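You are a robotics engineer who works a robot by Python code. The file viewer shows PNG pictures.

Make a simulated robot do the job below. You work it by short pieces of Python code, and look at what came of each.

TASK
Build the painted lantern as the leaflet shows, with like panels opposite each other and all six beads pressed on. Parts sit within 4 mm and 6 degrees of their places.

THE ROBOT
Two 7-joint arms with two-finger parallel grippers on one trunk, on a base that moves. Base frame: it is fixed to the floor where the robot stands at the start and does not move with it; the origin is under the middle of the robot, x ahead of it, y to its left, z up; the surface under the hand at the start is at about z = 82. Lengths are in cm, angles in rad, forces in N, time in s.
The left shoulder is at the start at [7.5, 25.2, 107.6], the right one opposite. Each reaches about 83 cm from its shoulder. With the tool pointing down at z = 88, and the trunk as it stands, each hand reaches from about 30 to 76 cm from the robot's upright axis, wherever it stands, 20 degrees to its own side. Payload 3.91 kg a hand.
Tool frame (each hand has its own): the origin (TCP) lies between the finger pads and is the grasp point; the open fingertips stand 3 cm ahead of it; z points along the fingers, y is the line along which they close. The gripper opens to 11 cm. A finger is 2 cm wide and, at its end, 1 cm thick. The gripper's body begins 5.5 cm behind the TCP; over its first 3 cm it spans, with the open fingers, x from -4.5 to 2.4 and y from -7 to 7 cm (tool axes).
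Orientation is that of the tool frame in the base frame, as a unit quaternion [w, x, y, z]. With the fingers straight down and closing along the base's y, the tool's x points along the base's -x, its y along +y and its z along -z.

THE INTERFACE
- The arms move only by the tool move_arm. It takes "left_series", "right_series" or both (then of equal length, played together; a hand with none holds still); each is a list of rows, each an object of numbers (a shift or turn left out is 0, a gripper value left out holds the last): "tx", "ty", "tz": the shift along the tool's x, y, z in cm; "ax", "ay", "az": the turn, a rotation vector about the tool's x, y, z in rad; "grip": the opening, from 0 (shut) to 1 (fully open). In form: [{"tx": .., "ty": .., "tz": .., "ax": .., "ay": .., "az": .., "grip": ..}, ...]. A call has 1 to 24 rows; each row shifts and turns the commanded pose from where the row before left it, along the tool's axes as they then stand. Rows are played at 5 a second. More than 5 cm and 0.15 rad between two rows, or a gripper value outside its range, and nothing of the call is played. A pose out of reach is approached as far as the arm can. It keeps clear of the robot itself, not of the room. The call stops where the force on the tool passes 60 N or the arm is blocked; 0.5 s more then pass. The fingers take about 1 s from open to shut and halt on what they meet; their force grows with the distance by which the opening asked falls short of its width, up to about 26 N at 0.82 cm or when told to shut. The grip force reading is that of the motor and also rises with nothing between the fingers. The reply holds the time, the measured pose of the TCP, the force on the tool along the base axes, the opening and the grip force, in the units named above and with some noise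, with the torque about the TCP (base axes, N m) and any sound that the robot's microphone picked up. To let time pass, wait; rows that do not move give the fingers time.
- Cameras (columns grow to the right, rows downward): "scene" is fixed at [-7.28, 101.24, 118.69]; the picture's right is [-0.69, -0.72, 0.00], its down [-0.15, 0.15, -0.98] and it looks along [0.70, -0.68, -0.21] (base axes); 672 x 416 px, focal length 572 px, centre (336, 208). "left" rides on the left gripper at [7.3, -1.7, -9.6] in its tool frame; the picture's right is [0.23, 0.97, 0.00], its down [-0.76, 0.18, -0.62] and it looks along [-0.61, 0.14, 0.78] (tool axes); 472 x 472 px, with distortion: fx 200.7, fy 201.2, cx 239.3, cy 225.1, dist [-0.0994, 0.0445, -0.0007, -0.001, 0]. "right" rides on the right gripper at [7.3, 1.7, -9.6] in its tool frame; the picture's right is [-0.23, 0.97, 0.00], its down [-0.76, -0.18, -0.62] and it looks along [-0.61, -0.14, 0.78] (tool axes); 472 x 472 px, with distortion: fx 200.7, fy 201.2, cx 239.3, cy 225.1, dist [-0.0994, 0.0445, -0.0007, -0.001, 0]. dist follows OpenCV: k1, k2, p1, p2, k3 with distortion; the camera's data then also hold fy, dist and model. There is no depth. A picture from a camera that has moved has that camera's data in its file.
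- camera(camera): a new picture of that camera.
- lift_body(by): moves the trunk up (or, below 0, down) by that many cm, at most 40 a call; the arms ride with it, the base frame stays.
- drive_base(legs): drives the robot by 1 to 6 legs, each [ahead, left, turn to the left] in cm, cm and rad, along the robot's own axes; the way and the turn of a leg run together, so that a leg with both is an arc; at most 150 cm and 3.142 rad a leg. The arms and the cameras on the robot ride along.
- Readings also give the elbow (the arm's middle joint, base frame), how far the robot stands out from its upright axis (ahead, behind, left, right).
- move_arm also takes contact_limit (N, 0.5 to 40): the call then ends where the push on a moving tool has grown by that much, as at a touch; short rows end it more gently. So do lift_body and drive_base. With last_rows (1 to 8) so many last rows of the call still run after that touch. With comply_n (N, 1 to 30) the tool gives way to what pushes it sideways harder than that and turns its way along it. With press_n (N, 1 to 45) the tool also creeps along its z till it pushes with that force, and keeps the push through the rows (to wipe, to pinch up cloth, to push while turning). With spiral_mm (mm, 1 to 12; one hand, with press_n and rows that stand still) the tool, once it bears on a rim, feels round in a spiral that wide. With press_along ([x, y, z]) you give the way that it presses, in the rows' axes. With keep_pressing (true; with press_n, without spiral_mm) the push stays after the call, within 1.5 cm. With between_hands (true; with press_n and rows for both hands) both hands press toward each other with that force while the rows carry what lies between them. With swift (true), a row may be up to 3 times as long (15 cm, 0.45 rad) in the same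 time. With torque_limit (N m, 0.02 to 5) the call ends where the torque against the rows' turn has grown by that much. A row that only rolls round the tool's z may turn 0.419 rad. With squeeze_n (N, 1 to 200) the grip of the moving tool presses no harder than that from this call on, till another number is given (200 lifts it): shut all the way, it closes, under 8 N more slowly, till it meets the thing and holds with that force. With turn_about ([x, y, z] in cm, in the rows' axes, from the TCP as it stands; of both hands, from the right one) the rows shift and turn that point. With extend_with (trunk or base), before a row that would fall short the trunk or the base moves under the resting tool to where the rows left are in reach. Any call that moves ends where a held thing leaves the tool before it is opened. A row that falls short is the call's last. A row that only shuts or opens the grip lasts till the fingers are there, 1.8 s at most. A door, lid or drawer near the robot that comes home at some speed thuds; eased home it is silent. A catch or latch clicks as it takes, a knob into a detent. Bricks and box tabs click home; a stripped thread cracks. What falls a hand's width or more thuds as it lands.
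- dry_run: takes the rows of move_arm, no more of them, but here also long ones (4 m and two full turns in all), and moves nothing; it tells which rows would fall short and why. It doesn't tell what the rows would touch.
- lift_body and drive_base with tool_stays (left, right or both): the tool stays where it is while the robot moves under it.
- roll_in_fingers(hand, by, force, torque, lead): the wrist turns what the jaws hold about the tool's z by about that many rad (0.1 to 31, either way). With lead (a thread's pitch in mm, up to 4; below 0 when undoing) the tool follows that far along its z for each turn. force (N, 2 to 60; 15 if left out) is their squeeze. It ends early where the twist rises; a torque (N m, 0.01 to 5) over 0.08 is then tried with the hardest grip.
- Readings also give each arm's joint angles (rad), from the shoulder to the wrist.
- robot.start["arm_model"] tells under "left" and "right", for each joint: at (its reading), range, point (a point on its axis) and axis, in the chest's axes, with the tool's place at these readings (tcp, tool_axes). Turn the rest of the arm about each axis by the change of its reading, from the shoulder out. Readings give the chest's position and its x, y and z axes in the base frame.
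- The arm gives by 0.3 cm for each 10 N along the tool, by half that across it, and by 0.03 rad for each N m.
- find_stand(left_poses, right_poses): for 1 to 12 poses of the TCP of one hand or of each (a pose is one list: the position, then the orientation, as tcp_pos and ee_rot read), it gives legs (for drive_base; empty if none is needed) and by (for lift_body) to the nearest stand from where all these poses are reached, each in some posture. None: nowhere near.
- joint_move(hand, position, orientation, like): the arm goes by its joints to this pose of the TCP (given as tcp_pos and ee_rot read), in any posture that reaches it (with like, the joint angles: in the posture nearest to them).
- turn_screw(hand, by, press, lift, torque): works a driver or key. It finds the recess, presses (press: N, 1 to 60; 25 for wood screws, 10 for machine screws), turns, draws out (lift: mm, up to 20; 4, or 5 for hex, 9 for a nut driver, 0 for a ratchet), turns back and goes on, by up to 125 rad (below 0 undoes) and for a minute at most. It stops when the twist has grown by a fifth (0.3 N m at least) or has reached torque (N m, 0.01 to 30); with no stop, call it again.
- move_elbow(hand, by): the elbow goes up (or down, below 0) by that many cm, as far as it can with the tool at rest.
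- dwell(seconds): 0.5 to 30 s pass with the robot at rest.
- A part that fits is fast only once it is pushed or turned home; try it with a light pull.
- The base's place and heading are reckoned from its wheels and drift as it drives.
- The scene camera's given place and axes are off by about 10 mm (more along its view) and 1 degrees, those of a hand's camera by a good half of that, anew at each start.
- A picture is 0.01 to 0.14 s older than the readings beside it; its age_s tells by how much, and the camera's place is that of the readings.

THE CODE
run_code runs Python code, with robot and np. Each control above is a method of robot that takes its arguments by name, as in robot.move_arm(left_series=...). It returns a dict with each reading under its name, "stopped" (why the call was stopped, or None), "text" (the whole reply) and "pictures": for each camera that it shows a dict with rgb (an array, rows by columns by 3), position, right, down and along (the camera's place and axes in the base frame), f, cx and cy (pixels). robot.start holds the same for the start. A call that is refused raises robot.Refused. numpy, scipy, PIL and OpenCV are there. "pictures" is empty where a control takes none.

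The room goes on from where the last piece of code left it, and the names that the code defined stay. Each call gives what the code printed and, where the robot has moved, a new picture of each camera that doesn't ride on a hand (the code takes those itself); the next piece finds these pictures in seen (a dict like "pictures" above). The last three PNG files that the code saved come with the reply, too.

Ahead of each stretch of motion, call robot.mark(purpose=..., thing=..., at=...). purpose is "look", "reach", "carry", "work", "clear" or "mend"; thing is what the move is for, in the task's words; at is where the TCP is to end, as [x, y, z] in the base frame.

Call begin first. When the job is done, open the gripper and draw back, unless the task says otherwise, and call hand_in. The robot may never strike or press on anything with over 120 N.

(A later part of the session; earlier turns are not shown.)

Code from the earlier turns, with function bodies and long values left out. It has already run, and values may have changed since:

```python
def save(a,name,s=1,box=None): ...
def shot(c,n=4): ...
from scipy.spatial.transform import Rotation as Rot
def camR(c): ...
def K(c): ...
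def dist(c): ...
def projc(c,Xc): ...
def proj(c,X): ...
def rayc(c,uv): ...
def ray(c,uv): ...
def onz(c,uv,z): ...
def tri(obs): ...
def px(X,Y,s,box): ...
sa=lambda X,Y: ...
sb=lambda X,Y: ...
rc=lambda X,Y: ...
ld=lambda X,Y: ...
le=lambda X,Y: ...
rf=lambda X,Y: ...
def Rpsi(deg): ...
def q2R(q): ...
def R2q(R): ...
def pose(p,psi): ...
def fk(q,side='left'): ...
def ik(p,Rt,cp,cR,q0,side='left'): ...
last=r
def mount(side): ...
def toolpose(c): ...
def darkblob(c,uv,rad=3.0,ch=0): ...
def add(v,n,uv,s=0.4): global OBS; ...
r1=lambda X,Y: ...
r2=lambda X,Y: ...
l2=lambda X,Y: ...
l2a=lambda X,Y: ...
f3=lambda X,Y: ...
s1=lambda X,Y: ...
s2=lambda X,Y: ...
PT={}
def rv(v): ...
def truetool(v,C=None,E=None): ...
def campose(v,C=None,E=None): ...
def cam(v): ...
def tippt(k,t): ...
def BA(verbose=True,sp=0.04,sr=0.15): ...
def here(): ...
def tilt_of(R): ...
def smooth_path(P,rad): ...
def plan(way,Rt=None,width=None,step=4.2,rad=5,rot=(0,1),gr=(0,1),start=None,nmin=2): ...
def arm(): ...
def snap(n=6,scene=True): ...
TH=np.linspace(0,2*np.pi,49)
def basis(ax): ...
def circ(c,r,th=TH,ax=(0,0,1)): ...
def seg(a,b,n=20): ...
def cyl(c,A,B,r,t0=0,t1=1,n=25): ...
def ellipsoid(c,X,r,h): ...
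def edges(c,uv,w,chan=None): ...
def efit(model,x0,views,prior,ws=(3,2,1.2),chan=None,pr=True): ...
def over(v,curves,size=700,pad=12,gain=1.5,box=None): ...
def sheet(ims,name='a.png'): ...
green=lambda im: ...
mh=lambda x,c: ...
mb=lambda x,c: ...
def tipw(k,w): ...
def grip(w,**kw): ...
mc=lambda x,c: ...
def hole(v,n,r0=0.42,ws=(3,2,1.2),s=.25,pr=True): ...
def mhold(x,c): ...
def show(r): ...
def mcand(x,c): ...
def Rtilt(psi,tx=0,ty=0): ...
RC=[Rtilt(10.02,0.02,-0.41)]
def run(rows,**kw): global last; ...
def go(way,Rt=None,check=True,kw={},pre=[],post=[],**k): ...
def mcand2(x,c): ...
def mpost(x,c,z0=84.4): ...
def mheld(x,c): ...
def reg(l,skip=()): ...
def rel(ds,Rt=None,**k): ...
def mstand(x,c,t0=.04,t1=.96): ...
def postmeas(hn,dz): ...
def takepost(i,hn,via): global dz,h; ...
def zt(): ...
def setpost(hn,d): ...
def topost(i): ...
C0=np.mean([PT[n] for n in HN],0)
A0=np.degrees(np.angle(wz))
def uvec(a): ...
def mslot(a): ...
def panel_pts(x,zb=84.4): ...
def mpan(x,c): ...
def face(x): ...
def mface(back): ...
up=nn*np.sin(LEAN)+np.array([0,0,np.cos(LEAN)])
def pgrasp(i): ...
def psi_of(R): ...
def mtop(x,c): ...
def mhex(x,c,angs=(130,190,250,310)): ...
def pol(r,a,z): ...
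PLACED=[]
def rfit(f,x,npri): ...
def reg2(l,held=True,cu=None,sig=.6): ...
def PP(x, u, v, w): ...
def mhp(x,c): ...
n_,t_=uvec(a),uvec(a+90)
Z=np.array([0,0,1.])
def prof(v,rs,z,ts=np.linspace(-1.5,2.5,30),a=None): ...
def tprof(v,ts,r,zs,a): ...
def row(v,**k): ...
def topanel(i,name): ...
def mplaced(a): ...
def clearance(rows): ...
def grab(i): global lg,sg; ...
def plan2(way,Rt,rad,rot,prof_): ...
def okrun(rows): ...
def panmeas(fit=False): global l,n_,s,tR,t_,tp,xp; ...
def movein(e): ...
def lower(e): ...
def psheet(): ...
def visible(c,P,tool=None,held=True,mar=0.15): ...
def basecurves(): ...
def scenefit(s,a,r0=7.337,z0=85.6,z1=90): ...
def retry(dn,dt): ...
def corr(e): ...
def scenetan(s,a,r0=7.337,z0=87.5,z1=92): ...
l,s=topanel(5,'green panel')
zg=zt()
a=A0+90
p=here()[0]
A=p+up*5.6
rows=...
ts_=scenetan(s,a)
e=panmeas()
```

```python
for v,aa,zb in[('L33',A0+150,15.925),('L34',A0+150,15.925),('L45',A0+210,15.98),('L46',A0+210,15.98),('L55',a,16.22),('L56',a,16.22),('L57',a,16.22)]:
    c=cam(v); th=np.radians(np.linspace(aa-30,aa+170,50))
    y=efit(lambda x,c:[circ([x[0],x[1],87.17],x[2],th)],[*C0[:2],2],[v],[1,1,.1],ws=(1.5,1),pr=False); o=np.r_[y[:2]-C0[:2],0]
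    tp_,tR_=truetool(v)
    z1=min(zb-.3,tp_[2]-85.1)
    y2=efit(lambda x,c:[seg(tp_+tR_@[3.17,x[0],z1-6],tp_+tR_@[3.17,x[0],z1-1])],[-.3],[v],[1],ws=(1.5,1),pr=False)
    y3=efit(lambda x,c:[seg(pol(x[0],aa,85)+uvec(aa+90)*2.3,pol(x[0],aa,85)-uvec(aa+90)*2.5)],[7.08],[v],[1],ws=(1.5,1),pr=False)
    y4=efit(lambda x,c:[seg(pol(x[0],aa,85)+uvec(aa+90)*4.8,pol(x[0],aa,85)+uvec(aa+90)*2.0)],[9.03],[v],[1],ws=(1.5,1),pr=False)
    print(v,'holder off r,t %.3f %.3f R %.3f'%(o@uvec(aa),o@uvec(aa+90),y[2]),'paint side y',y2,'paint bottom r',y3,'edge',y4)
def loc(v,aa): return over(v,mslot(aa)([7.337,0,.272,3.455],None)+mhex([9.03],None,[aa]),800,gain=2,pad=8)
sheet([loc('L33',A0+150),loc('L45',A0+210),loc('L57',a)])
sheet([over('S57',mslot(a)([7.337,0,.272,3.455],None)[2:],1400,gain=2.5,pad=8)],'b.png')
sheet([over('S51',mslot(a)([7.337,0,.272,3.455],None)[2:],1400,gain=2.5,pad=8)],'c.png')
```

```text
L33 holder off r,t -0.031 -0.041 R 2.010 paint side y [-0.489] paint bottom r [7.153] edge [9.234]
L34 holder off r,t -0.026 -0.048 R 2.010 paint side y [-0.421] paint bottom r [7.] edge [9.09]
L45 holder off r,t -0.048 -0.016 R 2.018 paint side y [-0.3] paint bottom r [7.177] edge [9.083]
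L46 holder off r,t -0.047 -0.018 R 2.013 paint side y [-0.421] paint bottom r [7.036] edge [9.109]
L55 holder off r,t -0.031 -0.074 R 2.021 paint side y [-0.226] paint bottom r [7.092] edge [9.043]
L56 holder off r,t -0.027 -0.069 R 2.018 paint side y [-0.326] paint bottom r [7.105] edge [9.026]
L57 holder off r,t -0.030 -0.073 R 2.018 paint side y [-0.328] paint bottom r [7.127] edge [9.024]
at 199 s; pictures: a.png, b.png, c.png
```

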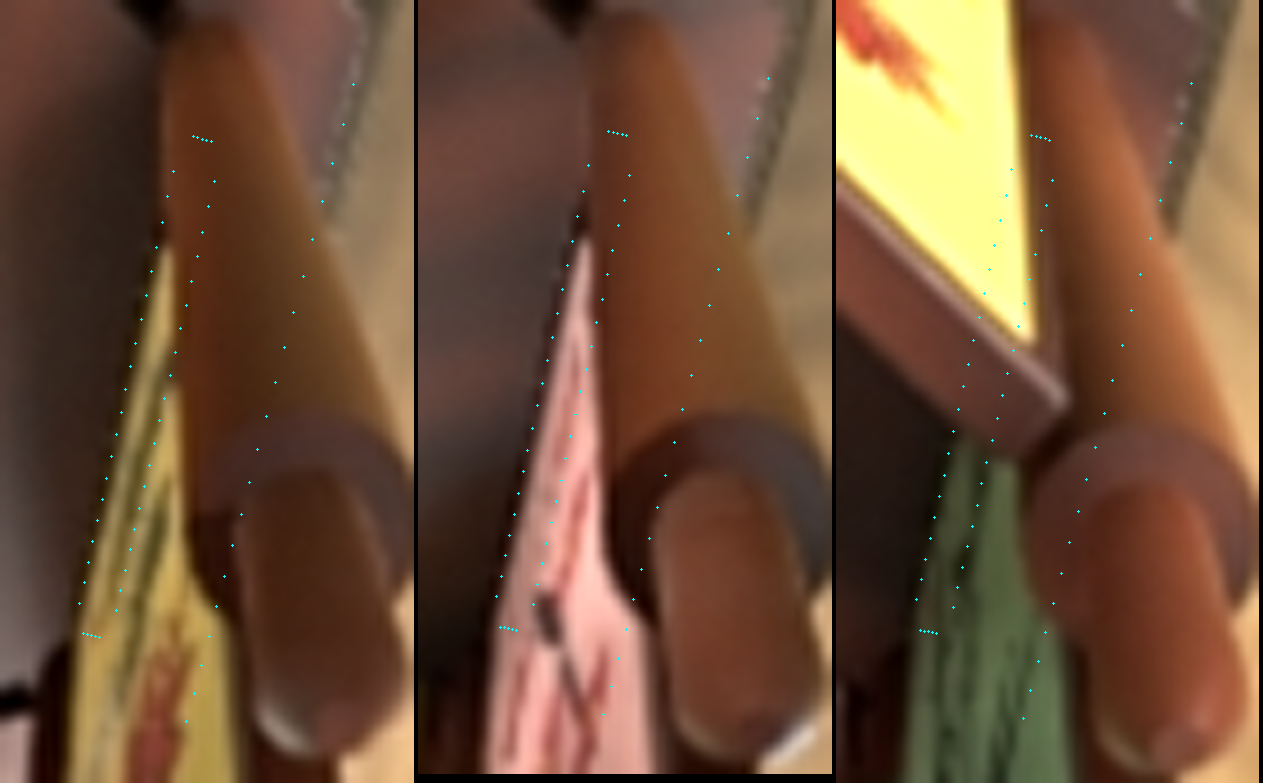

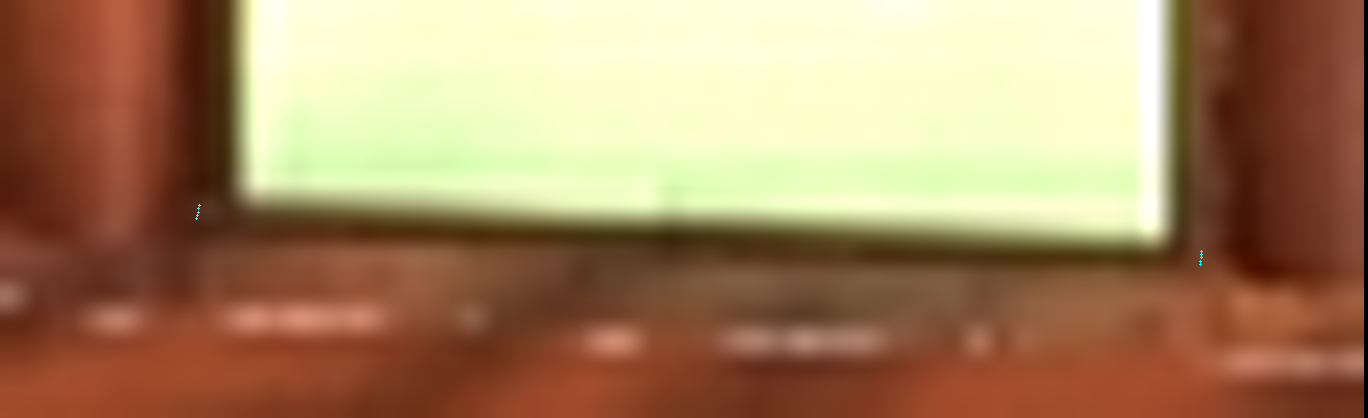

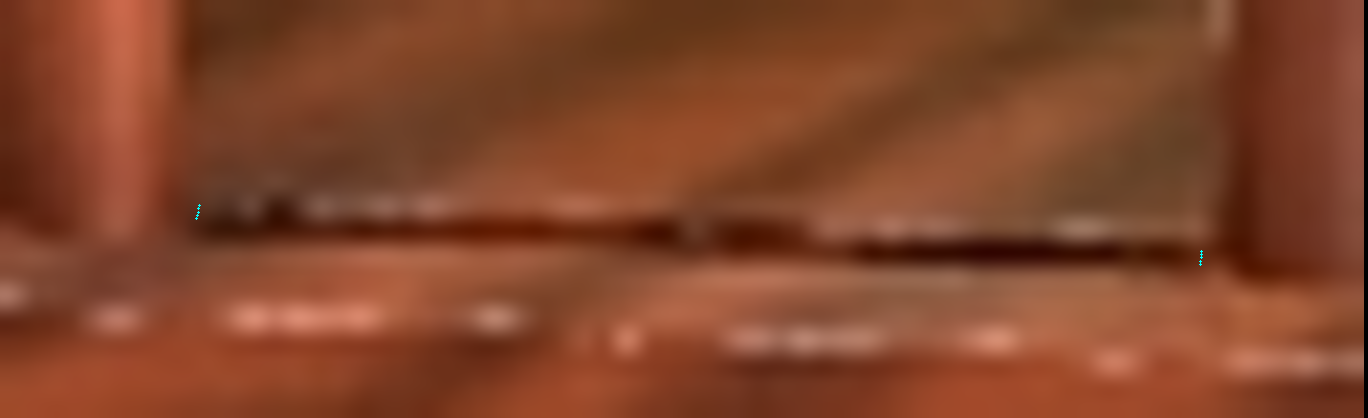

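```python
run([row(-.07*n_-.04*t_+.02*Z),row(-.08*Z-.01*n_),row(-.15*Z),row(-.25*Z)]+[row(-.36*Z)]*5,contact_limit=3)
e=panmeas(); scenetan(s,a)
```

```text
t 200.6 stop: stopped in row 4 (left hand): the force on the tool changed by as much as was asked; the commanded pose now lies on the row's line, as far along as the tool got | p [ 46.45  41.13 101.25] rd [46.49, 41.27, 101.29] psi 40.16 tilt [0.04 0.09] | F [-0.4, 0.0, 0.8] T [0.06, -0.03, -0.04] w 0.42 gf 25.8 {}
view 58
reg2 [ 0.016  0.077 -0.104  0.148 -0.044 -0.045] n 135 med 0.21
radial,tangent,height [-0.059  0.004 -0.073] psi 40.13191130124818 [0.011 0.005]
scene tangent [-0.057 -0.016]
at 201 s; pictures: scene
```

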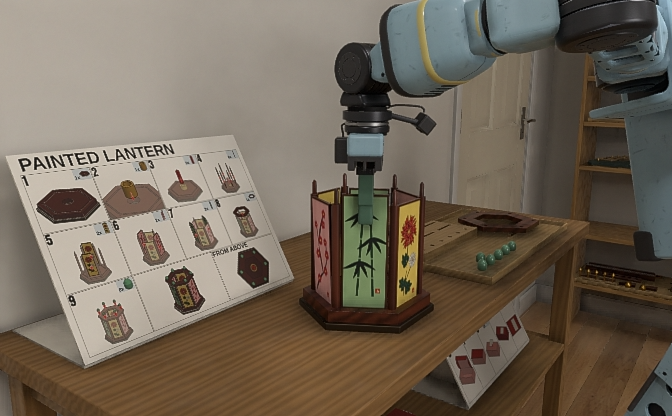

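```python
robot.mark(purpose="work",thing="green panel",at=[float(v) for v in pol(7.337,a,99.5)])
run([{}]*5,press_n=6)
e=panmeas(); scenetan(s,a)
F=np.array(last['left_mean force']); T=np.array(last['left_ft_torque']); print('F n,t',F@n_,F@t_,'T n,t',T@n_,T@t_)
```

```text
t 201.9 stop:  | p [ 46.38  41.27 100.31] rd [46.45, 41.31, 100.23] psi 40.13 tilt [0.1 0.1] | F [-0.3, 0.3, -0.2] T [-0.02, -0.02, 0.01] w 0.42 gf 26.0 {'left_mean force': [0.06, 0.01, -0.1]}
view 59
reg2 [ 0.094 -0.03  -0.121  0.079 -0.097 -0.006] n 128 med 0.20
radial,tangent,height [-0.041  0.001 -1.027] psi 40.12987715413763 [0.042 0.054]
scene tangent [-0.061 -0.024]
F n,t -0.03088364592497075 -0.05240420225879827 T n,t -0.0024775940442808703 0.028175548401969817
at 202 s; pictures: scene
```

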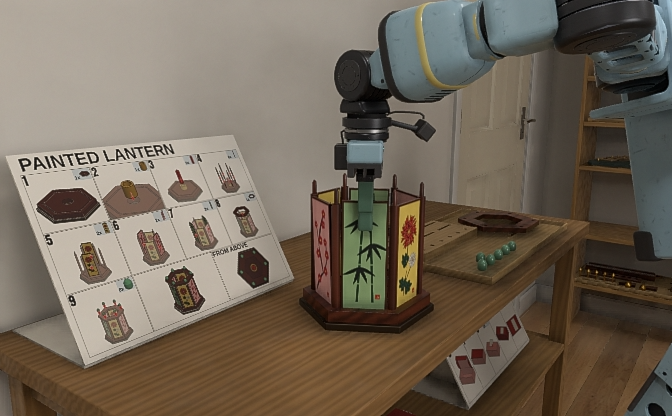

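```python
run([row(-.35*Z)]*3,contact_limit=3)
e=panmeas()
for k in (35,37,42,47,51,59):
    print(k,[efit(mplaced(aa),[x0],['S%d'%k],[1],ws=(3,1.5),pr=False)[0].round(2) for aa,x0 in((A0+150,-.3),(A0+30,.5))])
for k in (52,53): print('green far',k,efit(mplaced(A0+270),[0],['S%d'%k],[1],ws=(3,1.5),pr=False))
def mptop(aa):
    return lambda x,c:[seg(pol(7.337+x[0]+sg*.24,aa,100.7)-uvec(aa+90)*3,pol(7.337+x[0]+sg*.24,aa,100.7)+uvec(aa+90)*3) for sg in(1,-1)]
ims=[]
for v,aa,x0 in(('L38',A0-30,.4),('L46',A0+150,-.3),('L49',A0+210,-.3),('L54',A0+150,-.3)):
    y=efit(mptop(aa),[x0],[v],[1],ws=(8,4,1.5)); ims.append(over(v,mptop(aa)(y,None),380,pad=15))
sheet(ims,'b.png')
for v,ns in(('L22',['rh2','rh3']),('L42',['rh1','rh2','rh3']),('L6',['rh1','rh2']),('L20',['rh2','rh3'])):
    for n in ns:
        uv=proj(cam(v),PT[n])
        if 8<uv[0]<464 and 8<uv[1]<260: print(v,n,end=' '); hole(v,n,.37)
RCn=np.mean([PT['rh%d'%i] for i in range(1,7)],0); wz=np.mean([((PT[n]-RCn)[0]+1j*(PT[n]-RCn)[1])*np.exp(-1j*np.pi/3*k) for k,n in enumerate(['rh3','rh2','rh1','rh6','rh5','rh4'])]); RA=np.degrees(np.angle(wz)); print(RCn,RA,abs(wz))
def mring0(x,c): return [seg(RCn+uvec(RA+30+60*k)*r-uvec(RA+120+60*k)*r*.5,RCn+uvec(RA+30+60*k)*r+uvec(RA+120+60*k)*r*.5) for k in range(6) for r in x]
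xr=efit(mring0,[8.9,5.1],['R2','L2'],[1,1],ws=(3,1.5))
sheet([over('R2',mring0(xr,None),700),over(s,mring0(xr,None)+[RCn+uvec(RA+120)*xr[0]/.866-[0,0,d] for d in(0,1,2)],800)])
```

```text
t 203.2 stop: stopped in row 3 (left hand): the force on the tool changed by as much as was asked; the commanded pose now lies on the row's line, as far along as the tool got | p [46.4  41.27 99.49] rd [46.48, 41.3, 99.63] psi 40.10 tilt [0.13 0.  ] | F [-0.6, 0.0, 0.8] T [0.0, -0.06, 0.0] w 0.42 gf 25.8 {}
view 60
reg2 [ 0.08  -0.051 -0.015  0.021 -0.111  0.006] n 116 med 0.21
radial,tangent,height [-0.045 -0.006 -1.742] psi 40.105523676830984 [ 0.065 -0.011]
35 [np.float64(-0.2), np.float64(1.01)]
37 [np.float64(-0.2), np.float64(0.66)]
42 [np.float64(-0.07), np.float64(0.63)]
47 [np.float64(-0.07), np.float64(0.63)]
51 [np.float64(-0.07), np.float64(0.62)]
59 [np.float64(-0.07), np.float64(0.62)]
green far 52 [1.743]
green far 53 [1.74]
fit [0.593] medres 0.03 ok 0.57
fit [-1.088] medres 0.00 ok 0.50
fit [-0.186] medres 0.05 ok 0.65
fit [0.009] medres 0.05 ok 0.55
L22 rh2 fit [ 62.299 -19.648  84.699   0.352] medres 0.09 ok 1.00
L22 rh3 fit [ 70.268 -22.552  84.697   0.375] medres 0.09 ok 1.00
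L42 rh1 fit [ 55.834 -25.027  84.695   0.006] medres 0.05 ok 0.94
L42 rh2 fit [ 62.701 -19.55   84.699   0.415] medres 0.07 ok 1.00
L42 rh3 fit [ 70.606 -22.431  84.697   0.381] medres 0.16 ok 0.96
L6 rh1 fit [ 55.725 -24.934  84.695   0.405] medres 0.08 ok 1.00
L6 rh2 fit [ 62.175 -19.544  84.699   0.39 ] medres 0.09 ok 1.00
L20 rh2 fit [ 62.382 -19.619  84.699   0.393] medres 0.10 ok 1.00
L20 rh3 fit [ 70.331 -22.52   84.697   0.379] medres 0.09 ok 1.00
[ 63.813 -27.893  84.696] 39.93699596423577 8.45966249550194
fit [8.759 5.326] medres 0.17 ok 0.89
at 203 s; pictures: scene, b.png, a.png
```

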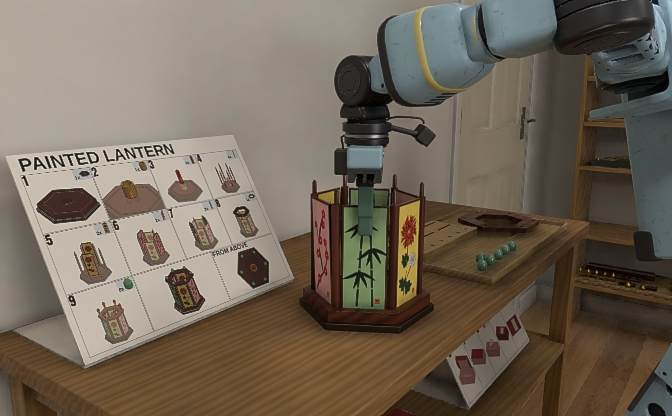

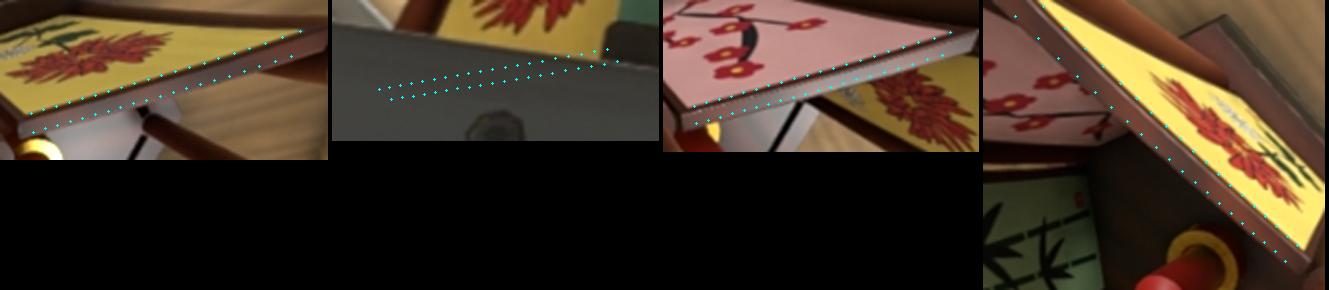

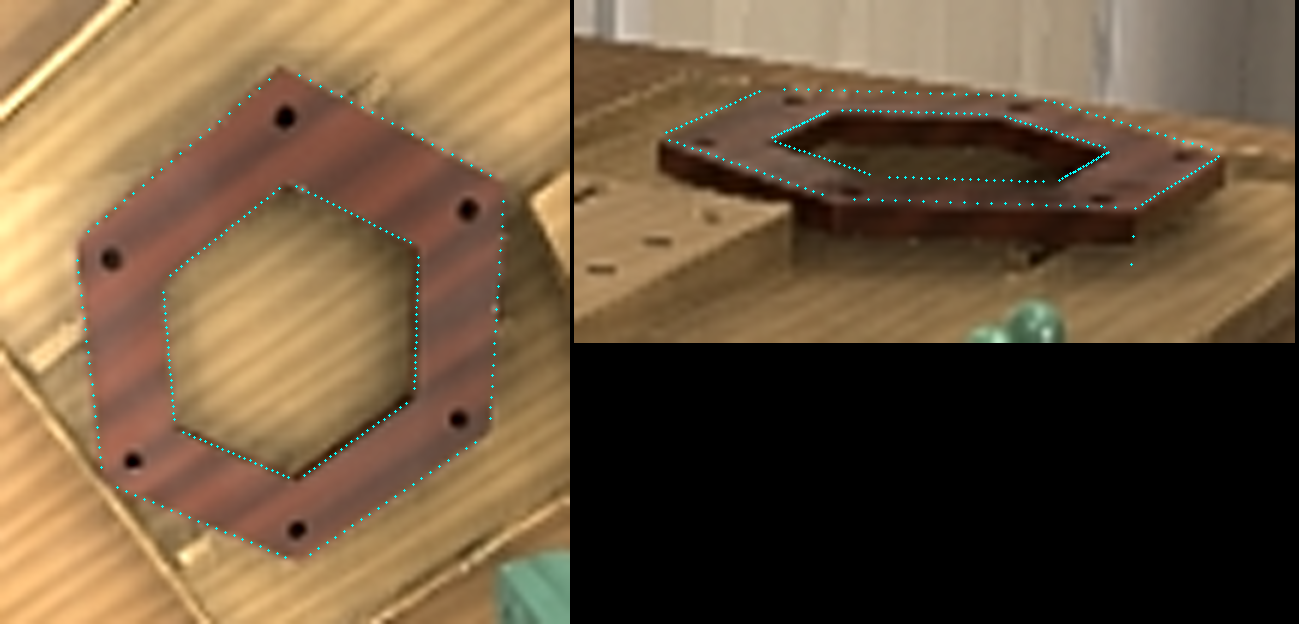

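```python
PLACED.append(a)
robot.mark(purpose="clear",thing="green panel",at=[float(v) for v in pol(7.337,a,107)])
run([dict(grip=.8/11),{},dict(grip=2.6/11)])
p=here()[0]; a=A0+30
robot.mark(purpose="mend",thing="pink panel",at=[float(v) for v in pol(7.337,a,102.5)])
go([[p[0],p[1],107.3],pol(7.4,a,107.3),pol(7.4,a,104.8)],A0+120,rot=(.27,.9),rad=[1.5,1.5]); arm()
l,s=snap(); reg2(l,held=False); tp,tR=truetool(l); print((tp-C0)@uvec(a),(tp-C0)@uvec(a+90),tp[2])
ims=[]
for aa,x0 in((A0+30,.6),(A0-30,.6),(A0+90,0)):
    y=efit(mptop(aa),[x0],[l],[1],ws=(4,1.5)); ims+=mptop(aa)(y,None)
sheet([over(l,ims,1400,box=[100,0,472,300])])
```

```text
t 204.1 stop:  | p [46.4  41.27 99.49] rd [46.47, 41.3, 99.63] psi 40.11 tilt [0.11 0.  ] | F [-0.5, -0.2, 0.2] T [0.0, 0.01, -0.02] w 2.55 gf 0.1 {'left_mean force': [0.15, 0.35, 0.01]}
rows 26
t 210.0 stop:  | p [ 53.78  42.54 104.83] rd [53.85, 42.53, 104.94] psi 159.73 tilt [-0.09  0.25] | F [0.0, 0.6, 0.3] T [0.03, 0.01, 0.01] w 2.55 gf 0.1 {}
q [1.384, 1.986, -1.288, 1.71, -1.41, 1.415, -0.358] elbow [23.27, 39.65, 128.15] chest [15.98, -17.33, 123.27]
view 61
reg2 [-0.137 -0.16  -0.11  -0.101  0.055 -0.007] n 133 med 0.17
7.2238107870830515 0.027936096187895696 104.72353758434558
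fit [0.516] medres 0.12 ok 1.00
fit [0.568] medres 0.23 ok 1.00
fit [-0.035] medres 0.15 ok 0.82
at 210 s; pictures: scene, a.png
```

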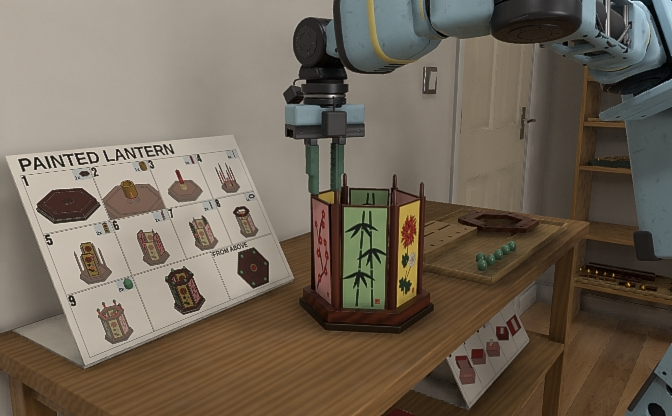

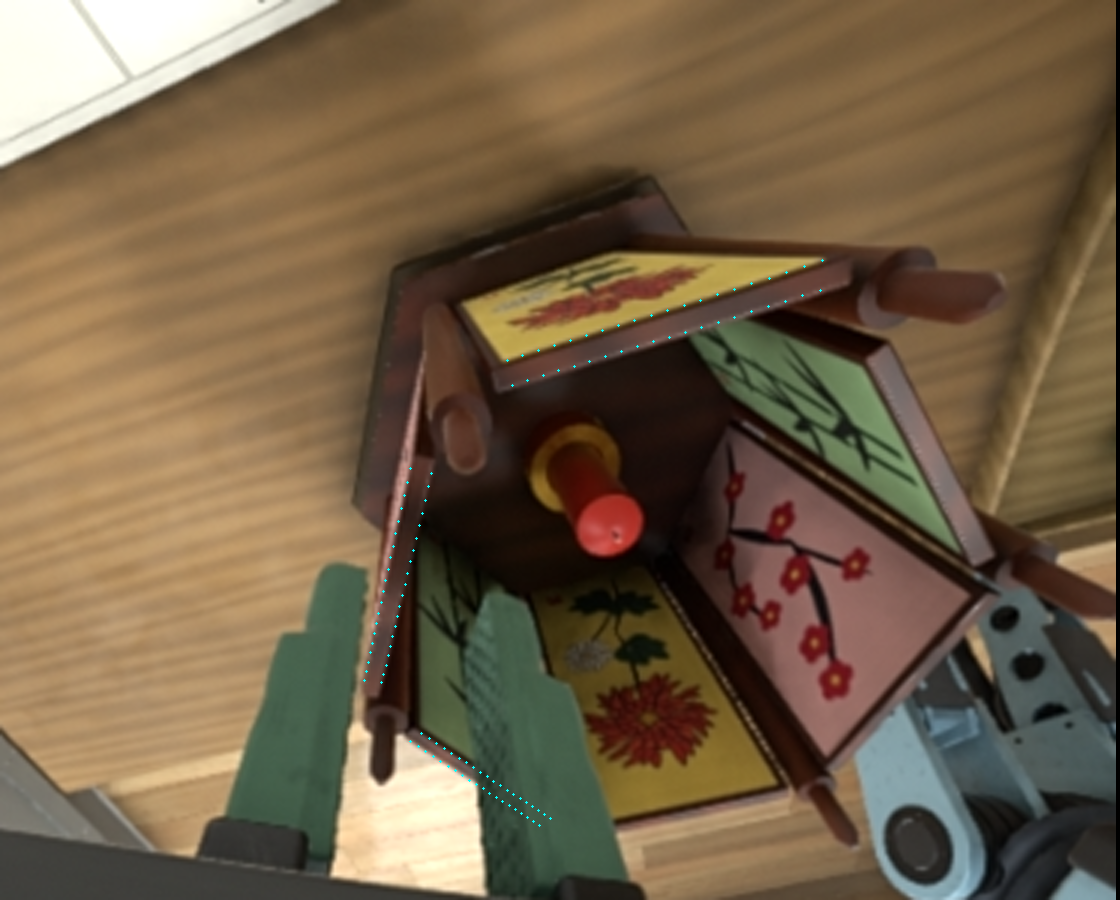

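```python
ims=[]
for aa,x0 in((A0+270,.4),(A0+210,-.1),(A0+150,0)):
    y=efit(mptop(aa),[x0],[l],[1],ws=(6,3,1.5)); ims+=mptop(aa)(y,None)
for n in ('hD','hE','hC','hA'):
    y=efit(mc,[*PT[n][:2],100.95,.63],[l],[1,1,.001,.05],ws=(4,2,1.2),pr=False); print(n,y[:2]-PT[n][:2],y[3]); ims+=mc(y,None)
sheet([over(l,ims,1400,box=[200,50,472,300])],'b.png')
def fork(a):
    d=pol(7.33,a,102.4)-tp
    rel([d*[1,1,.3],d],step=1.3,rad=.3,post=[dict(grip=w/11) for w in(1.9,1.4,1.0,.68)]+[{},{},dict(grip=2.6/11)])
fork(a)
l,s=snap(); reg2(l,held=False); tp,tR=truetool(l); print((tp-C0)@uvec(a))
y=efit(mptop(a),[0],[l],[1],ws=(6,3,1.5)); y=efit(mplaced(a),[0],[s],[1],ws=(4,1.5))
sheet([over(l,mptop(a)([0],None),700,pad=40),over(s,mplaced(a)([0],cam(s)),700,pad=30)])
```

```text
fit [0.61] medres 0.10 ok 0.62
fit [-0.277] medres 0.30 ok 1.00
fit [-0.264] medres 0.10 ok 0.95
hD [-0.071 -0.03 ] 0.6514754851087523
hE [-0.033  0.004] 0.6420958914613923
hC [ 0.024 -0.069] 0.6403952032648709
hA [0.054 0.027] 0.6411536823902718
t 212.7 stop:  | p [ 53.9   42.59 102.61] rd [53.91, 42.65, 102.65] psi 159.65 tilt [-0.11  0.25] | F [0.5, 0.8, 0.2] T [0.0, 0.03, 0.03] w 2.55 gf 0.0 {'left_mean force': [-0.1, -0.03, -0.03]}
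view 62
reg2 [-0.175 -0.129 -0.093 -0.036  0.114 -0.021] n 104 med 0.21
7.324836171155748
fit [0.346] medres 0.27 ok 0.95
fit [0.479] medres 0.12 ok 0.93
at 213 s; pictures: scene, b.png, a.png
```

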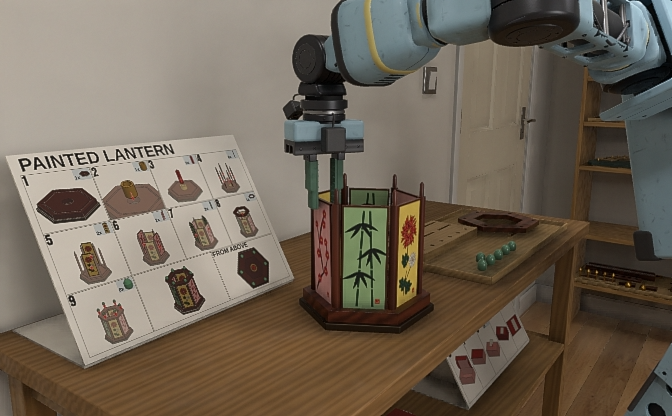

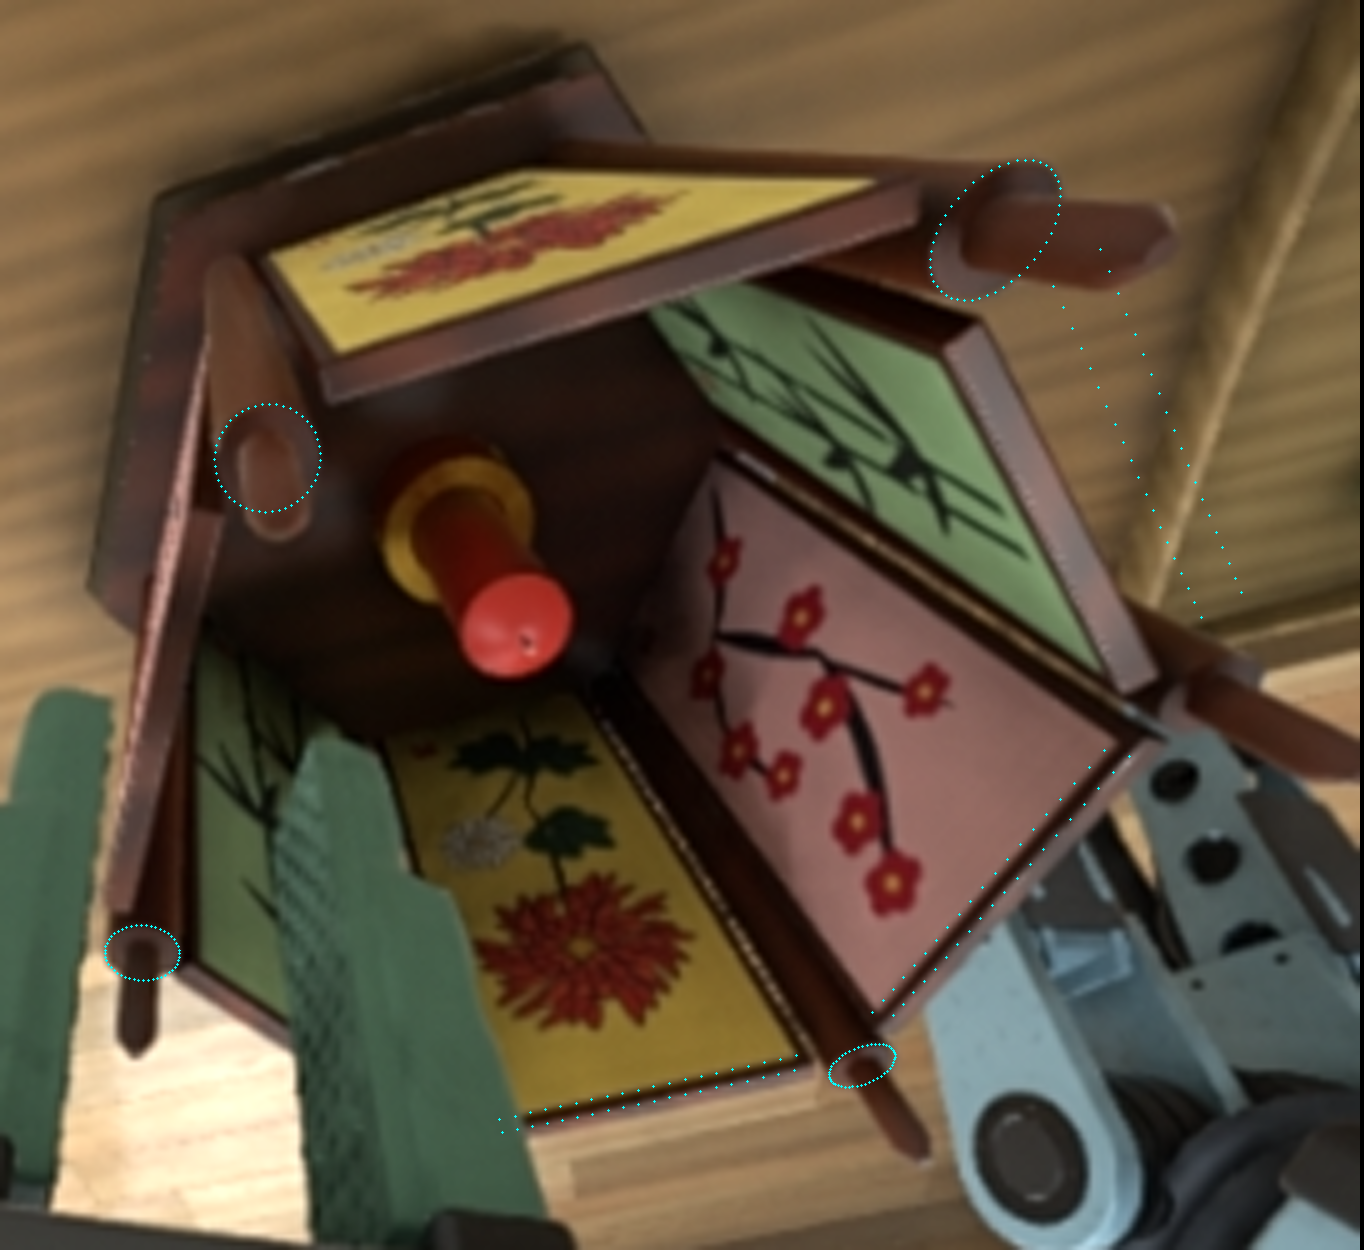

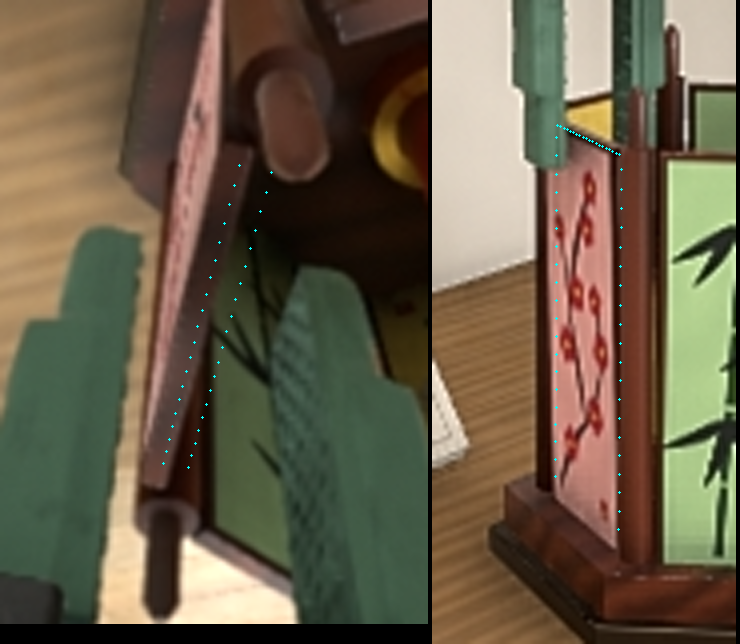

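```python
y=efit(mptop(A0+270),[-.7],['L61'],[1],ws=(6,3,1.5)); im=over('L61',mptop(A0+270)(y,None),500,pad=20)
l,s=snap(); reg2(l,held=False); tp,tR=truetool(l)
y=efit(mptop(a),[0.3],[l],[1],ws=(6,3,1.5)); y2=efit(mplaced(a),[0.3],[s],[1],ws=(4,1.5))
for k in (41,42,61,62,63): scenefit('S%d'%k,a,z0=85.4,z1=87)
sheet([im,over(l,mptop(a)(y,None),500,pad=20)])
```

```text
fit [-0.618] medres 0.70 ok 0.97
view 63
reg2 [-0.178 -0.132 -0.108 -0.036  0.105 -0.027] n 109 med 0.21
fit [0.343] medres 0.23 ok 0.95
fit [0.477] medres 0.12 ok 0.93
S41 radial + -0.43*tangent = [0.056 0.025] 0.041
S42 radial + -0.43*tangent = [0.115 0.142] 0.129
S61 radial + -0.43*tangent = [0.118 0.143] 0.131
S62 radial + -0.43*tangent = [0.113 0.12 ] 0.117
S63 radial + -0.43*tangent = [0.114 0.119] 0.117
at 213 s; pictures: a.png
```

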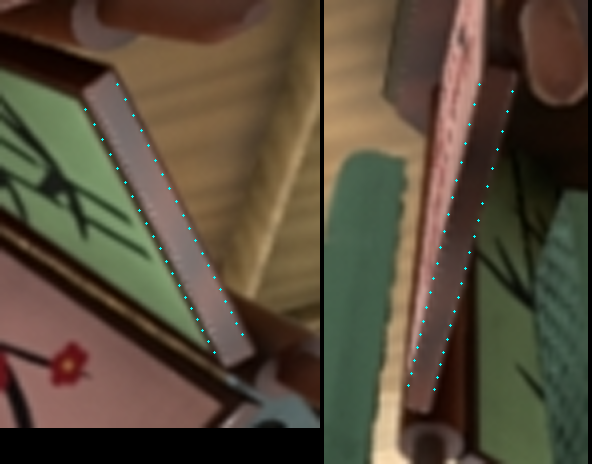

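```python
p=here()[0]; g=RCn+uvec(RA+150)*7.04; print(g)
way=[[p[0],p[1],107.8],[55,20,107.8],[g[0],g[1]+9,94.5],[g[0],g[1],90]]
rows=plan(way,RA+60,width=5.6,gr=(.3,.8),rot=(.1,.7),rad=[1.5,6,5],start=(p,RC[0]),step=4.6)
print(len(rows),robot.dry_run(left_series=rows[:23]+[dict(tz=3.6)])['text'])
print(last['right_tcp_pos'])
```

```text
[ 56.878 -29.108  84.696]
20 every row is in reach
[54.31, -34.96, 129.54]
at 213 s; pictures: scene
```

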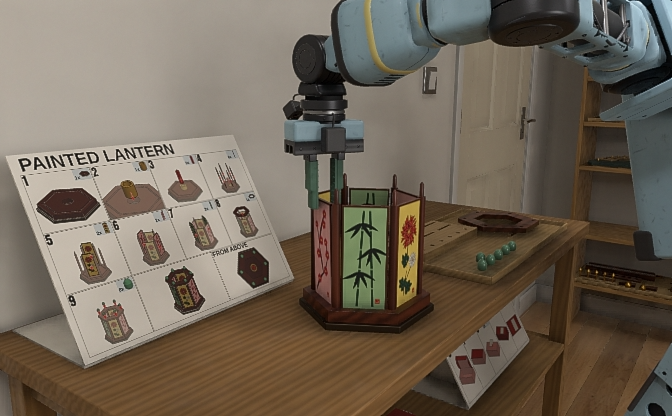

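```python
robot.mark(purpose="reach",thing="top ring",at=[float(g[0]),float(g[1]),86.6])
run(rows); arm()
l,s=snap(); tp,tR=truetool(l)
def ringcurves(Cn,Rm,sides=range(6),holes=range(6)):
    cu=[]
    for k in sides:
        for r in(8.76,5.33): cu.append(Cn+seg(uvec(30+60*k)*r-uvec(120+60*k)*r*.5,uvec(30+60*k)*r+uvec(120+60*k)*r*.5)@Rm.T)
    for k in holes: cu.append(Cn+circ(uvec(60*k)*8.47,.385,TH[::2])@Rm.T)
    return cu
Rz=lambda d:rv([0,0,np.radians(d)])
mr=lambda x,c:ringcurves(x[:3],Rz(x[3]),sides=(3,4,5),holes=(3,4,5))
x=efit(mr,[*RCn,RA],[l],[1,1,1,2],ws=(4,2,1.2)); gr_=x[:3]+uvec(x[3]+150)*7.045; print(tR.T@(gr_-tp))
sheet([over(l,ringcurves(x[:3],Rz(x[3])),1400,box=[0,40,400,300])])
```

```text
t 217.3 stop:  | p [ 56.63 -29.13  90.15] rd [56.6, -29.09, 90.27] psi 99.99 tilt [-0.14  0.04] | F [0.9, -0.3, 0.0] T [0.03, -0.06, -0.01] w 5.53 gf 0.0 {}
q [1.382, 0.175, -1.405, 1.552, -2.021, 1.635, 0.187] elbow [54.21, 1.34, 108.59] chest [16.03, -17.34, 123.19]
view 64
fit [ 63.86  -27.92   84.596  40.265] medres 0.09 ok 0.65
[ 0.096 -0.275  5.553]
at 217 s; pictures: scene, a.png
```

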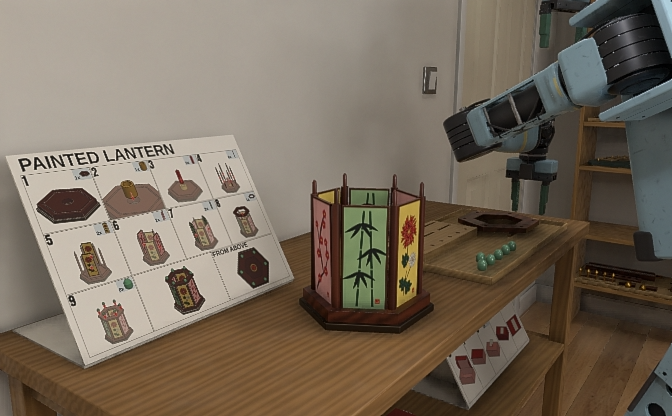

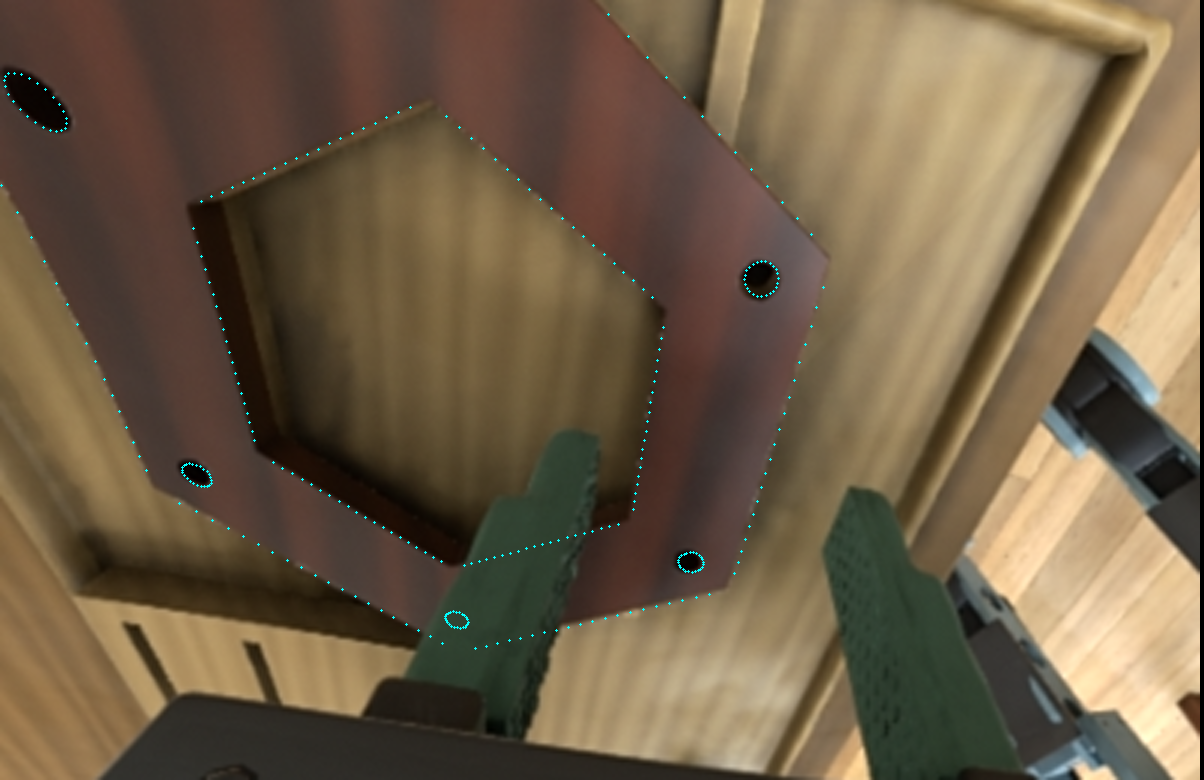

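```python
rel([tR@[.09,-.27,1],tR@[.09,-.27,3.6]],step=1.6,rad=.5)
grip(0)
assert 3.1<last['left_gripper_width']<3.7
lg,sg=snap(); tp,tR=truetool(lg)
def mrt(x,c):  # ring in tool frame
    return ringcurves(tp+tR@x[:3],tR@rv(x[3:6]/100)@Rpsi(100).T@Rz(40),sides=(0,2,3,5),holes=(0,2,3,5))
xg=efit(mrt,[0,-7.045,1.95,0,0,0],[lg],[1,.3,1,2,2,2],ws=(4,2,1.2))
p=here()[0]; M=pol(7.045,A0+150,104.1)
rows=plan2([p+[0,0,8],[54.5,-14,108.5],[M[0]+1,M[1]-12,109.3],[M[0],M[1],109.3],[M[0],M[1],107.5]],A0+60,[4,8,6,1.6],(10,-5),[(0,1),(4,2.5),(10,4.2),(-14,4.2),(-.01,.9)])
print(len(rows),robot.dry_run(left_series=rows[:24])['text']); print(plan.tr)
sheet([over(lg,mrt(xg,None),1000,box=[0,40,400,300])])
```

```text
t 218.4 stop:  | p [ 56.9  -29.23  86.47] rd [57.04, -29.15, 86.7] psi 100.05 tilt [-0.09  0.16] | F [-0.1, -0.6, 0.1] T [-0.03, 0.01, 0.01] w 5.53 gf 0.0 {}
t 219.2 stop:  | p [ 56.78 -29.2   86.61] rd [57.04, -29.15, 86.67] psi 99.67 tilt [-0.14  0.12] | F [-0.3, -0.5, 0.1] T [0.01, -0.05, 0.01] w 3.42 gf 26.0 {'left_mean force': [0.25, 0.06, -0.07]}
view 65
fit [-0.017 -7.113  1.991 -0.427 -0.527 -0.832] medres 0.09 ok 0.73
24 left hand would fall short: row 15, 16 (row 15: joint 4 at its end (1 is at the shoulder); short by 4.2 cm and 0.0 rad; another posture of the arm reaches the last pose; with extend_with the robot looks for a place from which the rows are in reach)
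[[ 56.785 -29.202  87.816]
 [ 56.785 -29.202  89.565]
 [ 56.769 -29.096  92.057]
 [ 56.605 -28.005  95.178]
 [ 56.195 -25.278  98.194]
 [ 55.737 -22.229 100.981]
 [ 55.273 -19.165 103.751]
 [ 54.682 -15.796 106.1  ]
 [ 53.911 -12.058 107.725]
 [ 52.991  -8.097 108.547]
 [ 51.977  -4.071 108.718]
 [ 50.954  -0.044 108.807]
 [ 49.931   3.984 108.896]
 [ 48.907   8.011 108.984]
 [ 47.884  12.039 109.073]
 [ 46.861  16.066 109.162]
 [ 45.928  20.115 109.238]
 [ 45.253  24.029 109.283]
 [ 44.868  27.203 109.299]
 [ 44.647  29.726 109.3  ]
 [ 44.481  31.724 109.3  ]
 [ 44.349  33.302 109.243]
 [ 44.272  34.231 108.48 ]
 [ 44.261  34.36  107.5  ]]
at 219 s; pictures: scene, a.png
```

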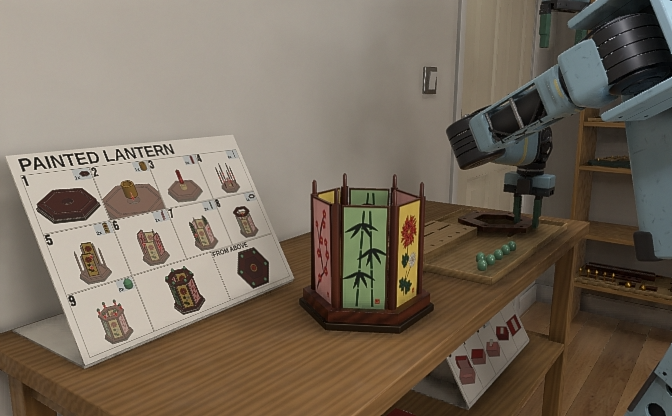

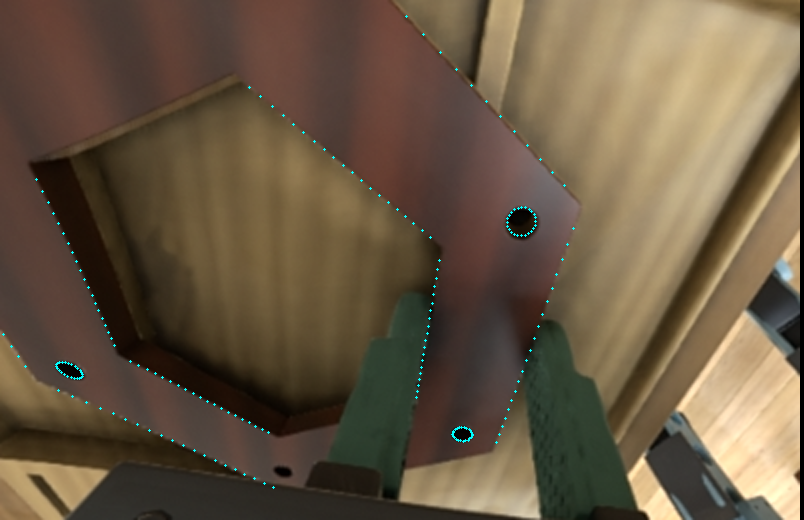

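```python
rows=plan2([p+[0,0,8],[57,-14,108.5],[57,16,109.3],[M[0],M[1],109.3],[M[0],M[1],107.5]],A0+60,[4,8,12,1.6],(10,-5),[(0,1.1),(4,2.6),(10,4.5),(-12,4.5),(-.01,1.0)])
t=robot.dry_run(left_series=rows[:24])['text']; print(len(rows),t)
assert 'every row is in reach' in t
robot.mark(purpose="carry",thing="top ring",at=[float(v) for v in M])
run(rows); arm()
l,s=snap(); tp,tR=truetool(l)
xg2=efit(mrt,xg,[l],[1,.3,1,2,2,2],ws=(4,2,1.2))
Cn=tp+tR@xg2[:3]; Rm=tR@rv(xg2[3:6]/100)@Rpsi(100).T@Rz(40); print(Cn-C0,Rot.from_matrix(Rm@Rz(-A0)).as_rotvec(degrees=True))
sheet([over(l,mrt(xg2,None),1200,box=[0,40,400,300])])
sheet([over(s,ringcurves(Cn,Rm),1400,box=[290,150,450,240])],'b.png')
```

```text
23 every row is in reach
t 224.2 stop:  | p [ 44.67  34.34 107.3 ] rd [44.69, 34.38, 107.34] psi 99.49 tilt [0.09 0.22] | F [1.2, 0.3, -2.6] T [0.0, 0.11, 0.04] w 3.42 gf 25.7 {}
q [1.656, 2.246, -1.375, 2.194, -1.445, 1.552, -1.19] elbow [14.23, 38.21, 126.29] chest [16.04, -17.33, 123.22]
view 66
fit [-0.076 -7.07   2.044  0.277 -0.112 -0.114] medres 0.13 ok 0.74
[ 0.425 -0.008 20.239] [-0.131 -0.053 -0.422]
at 224 s; pictures: scene, a.png, b.png
```

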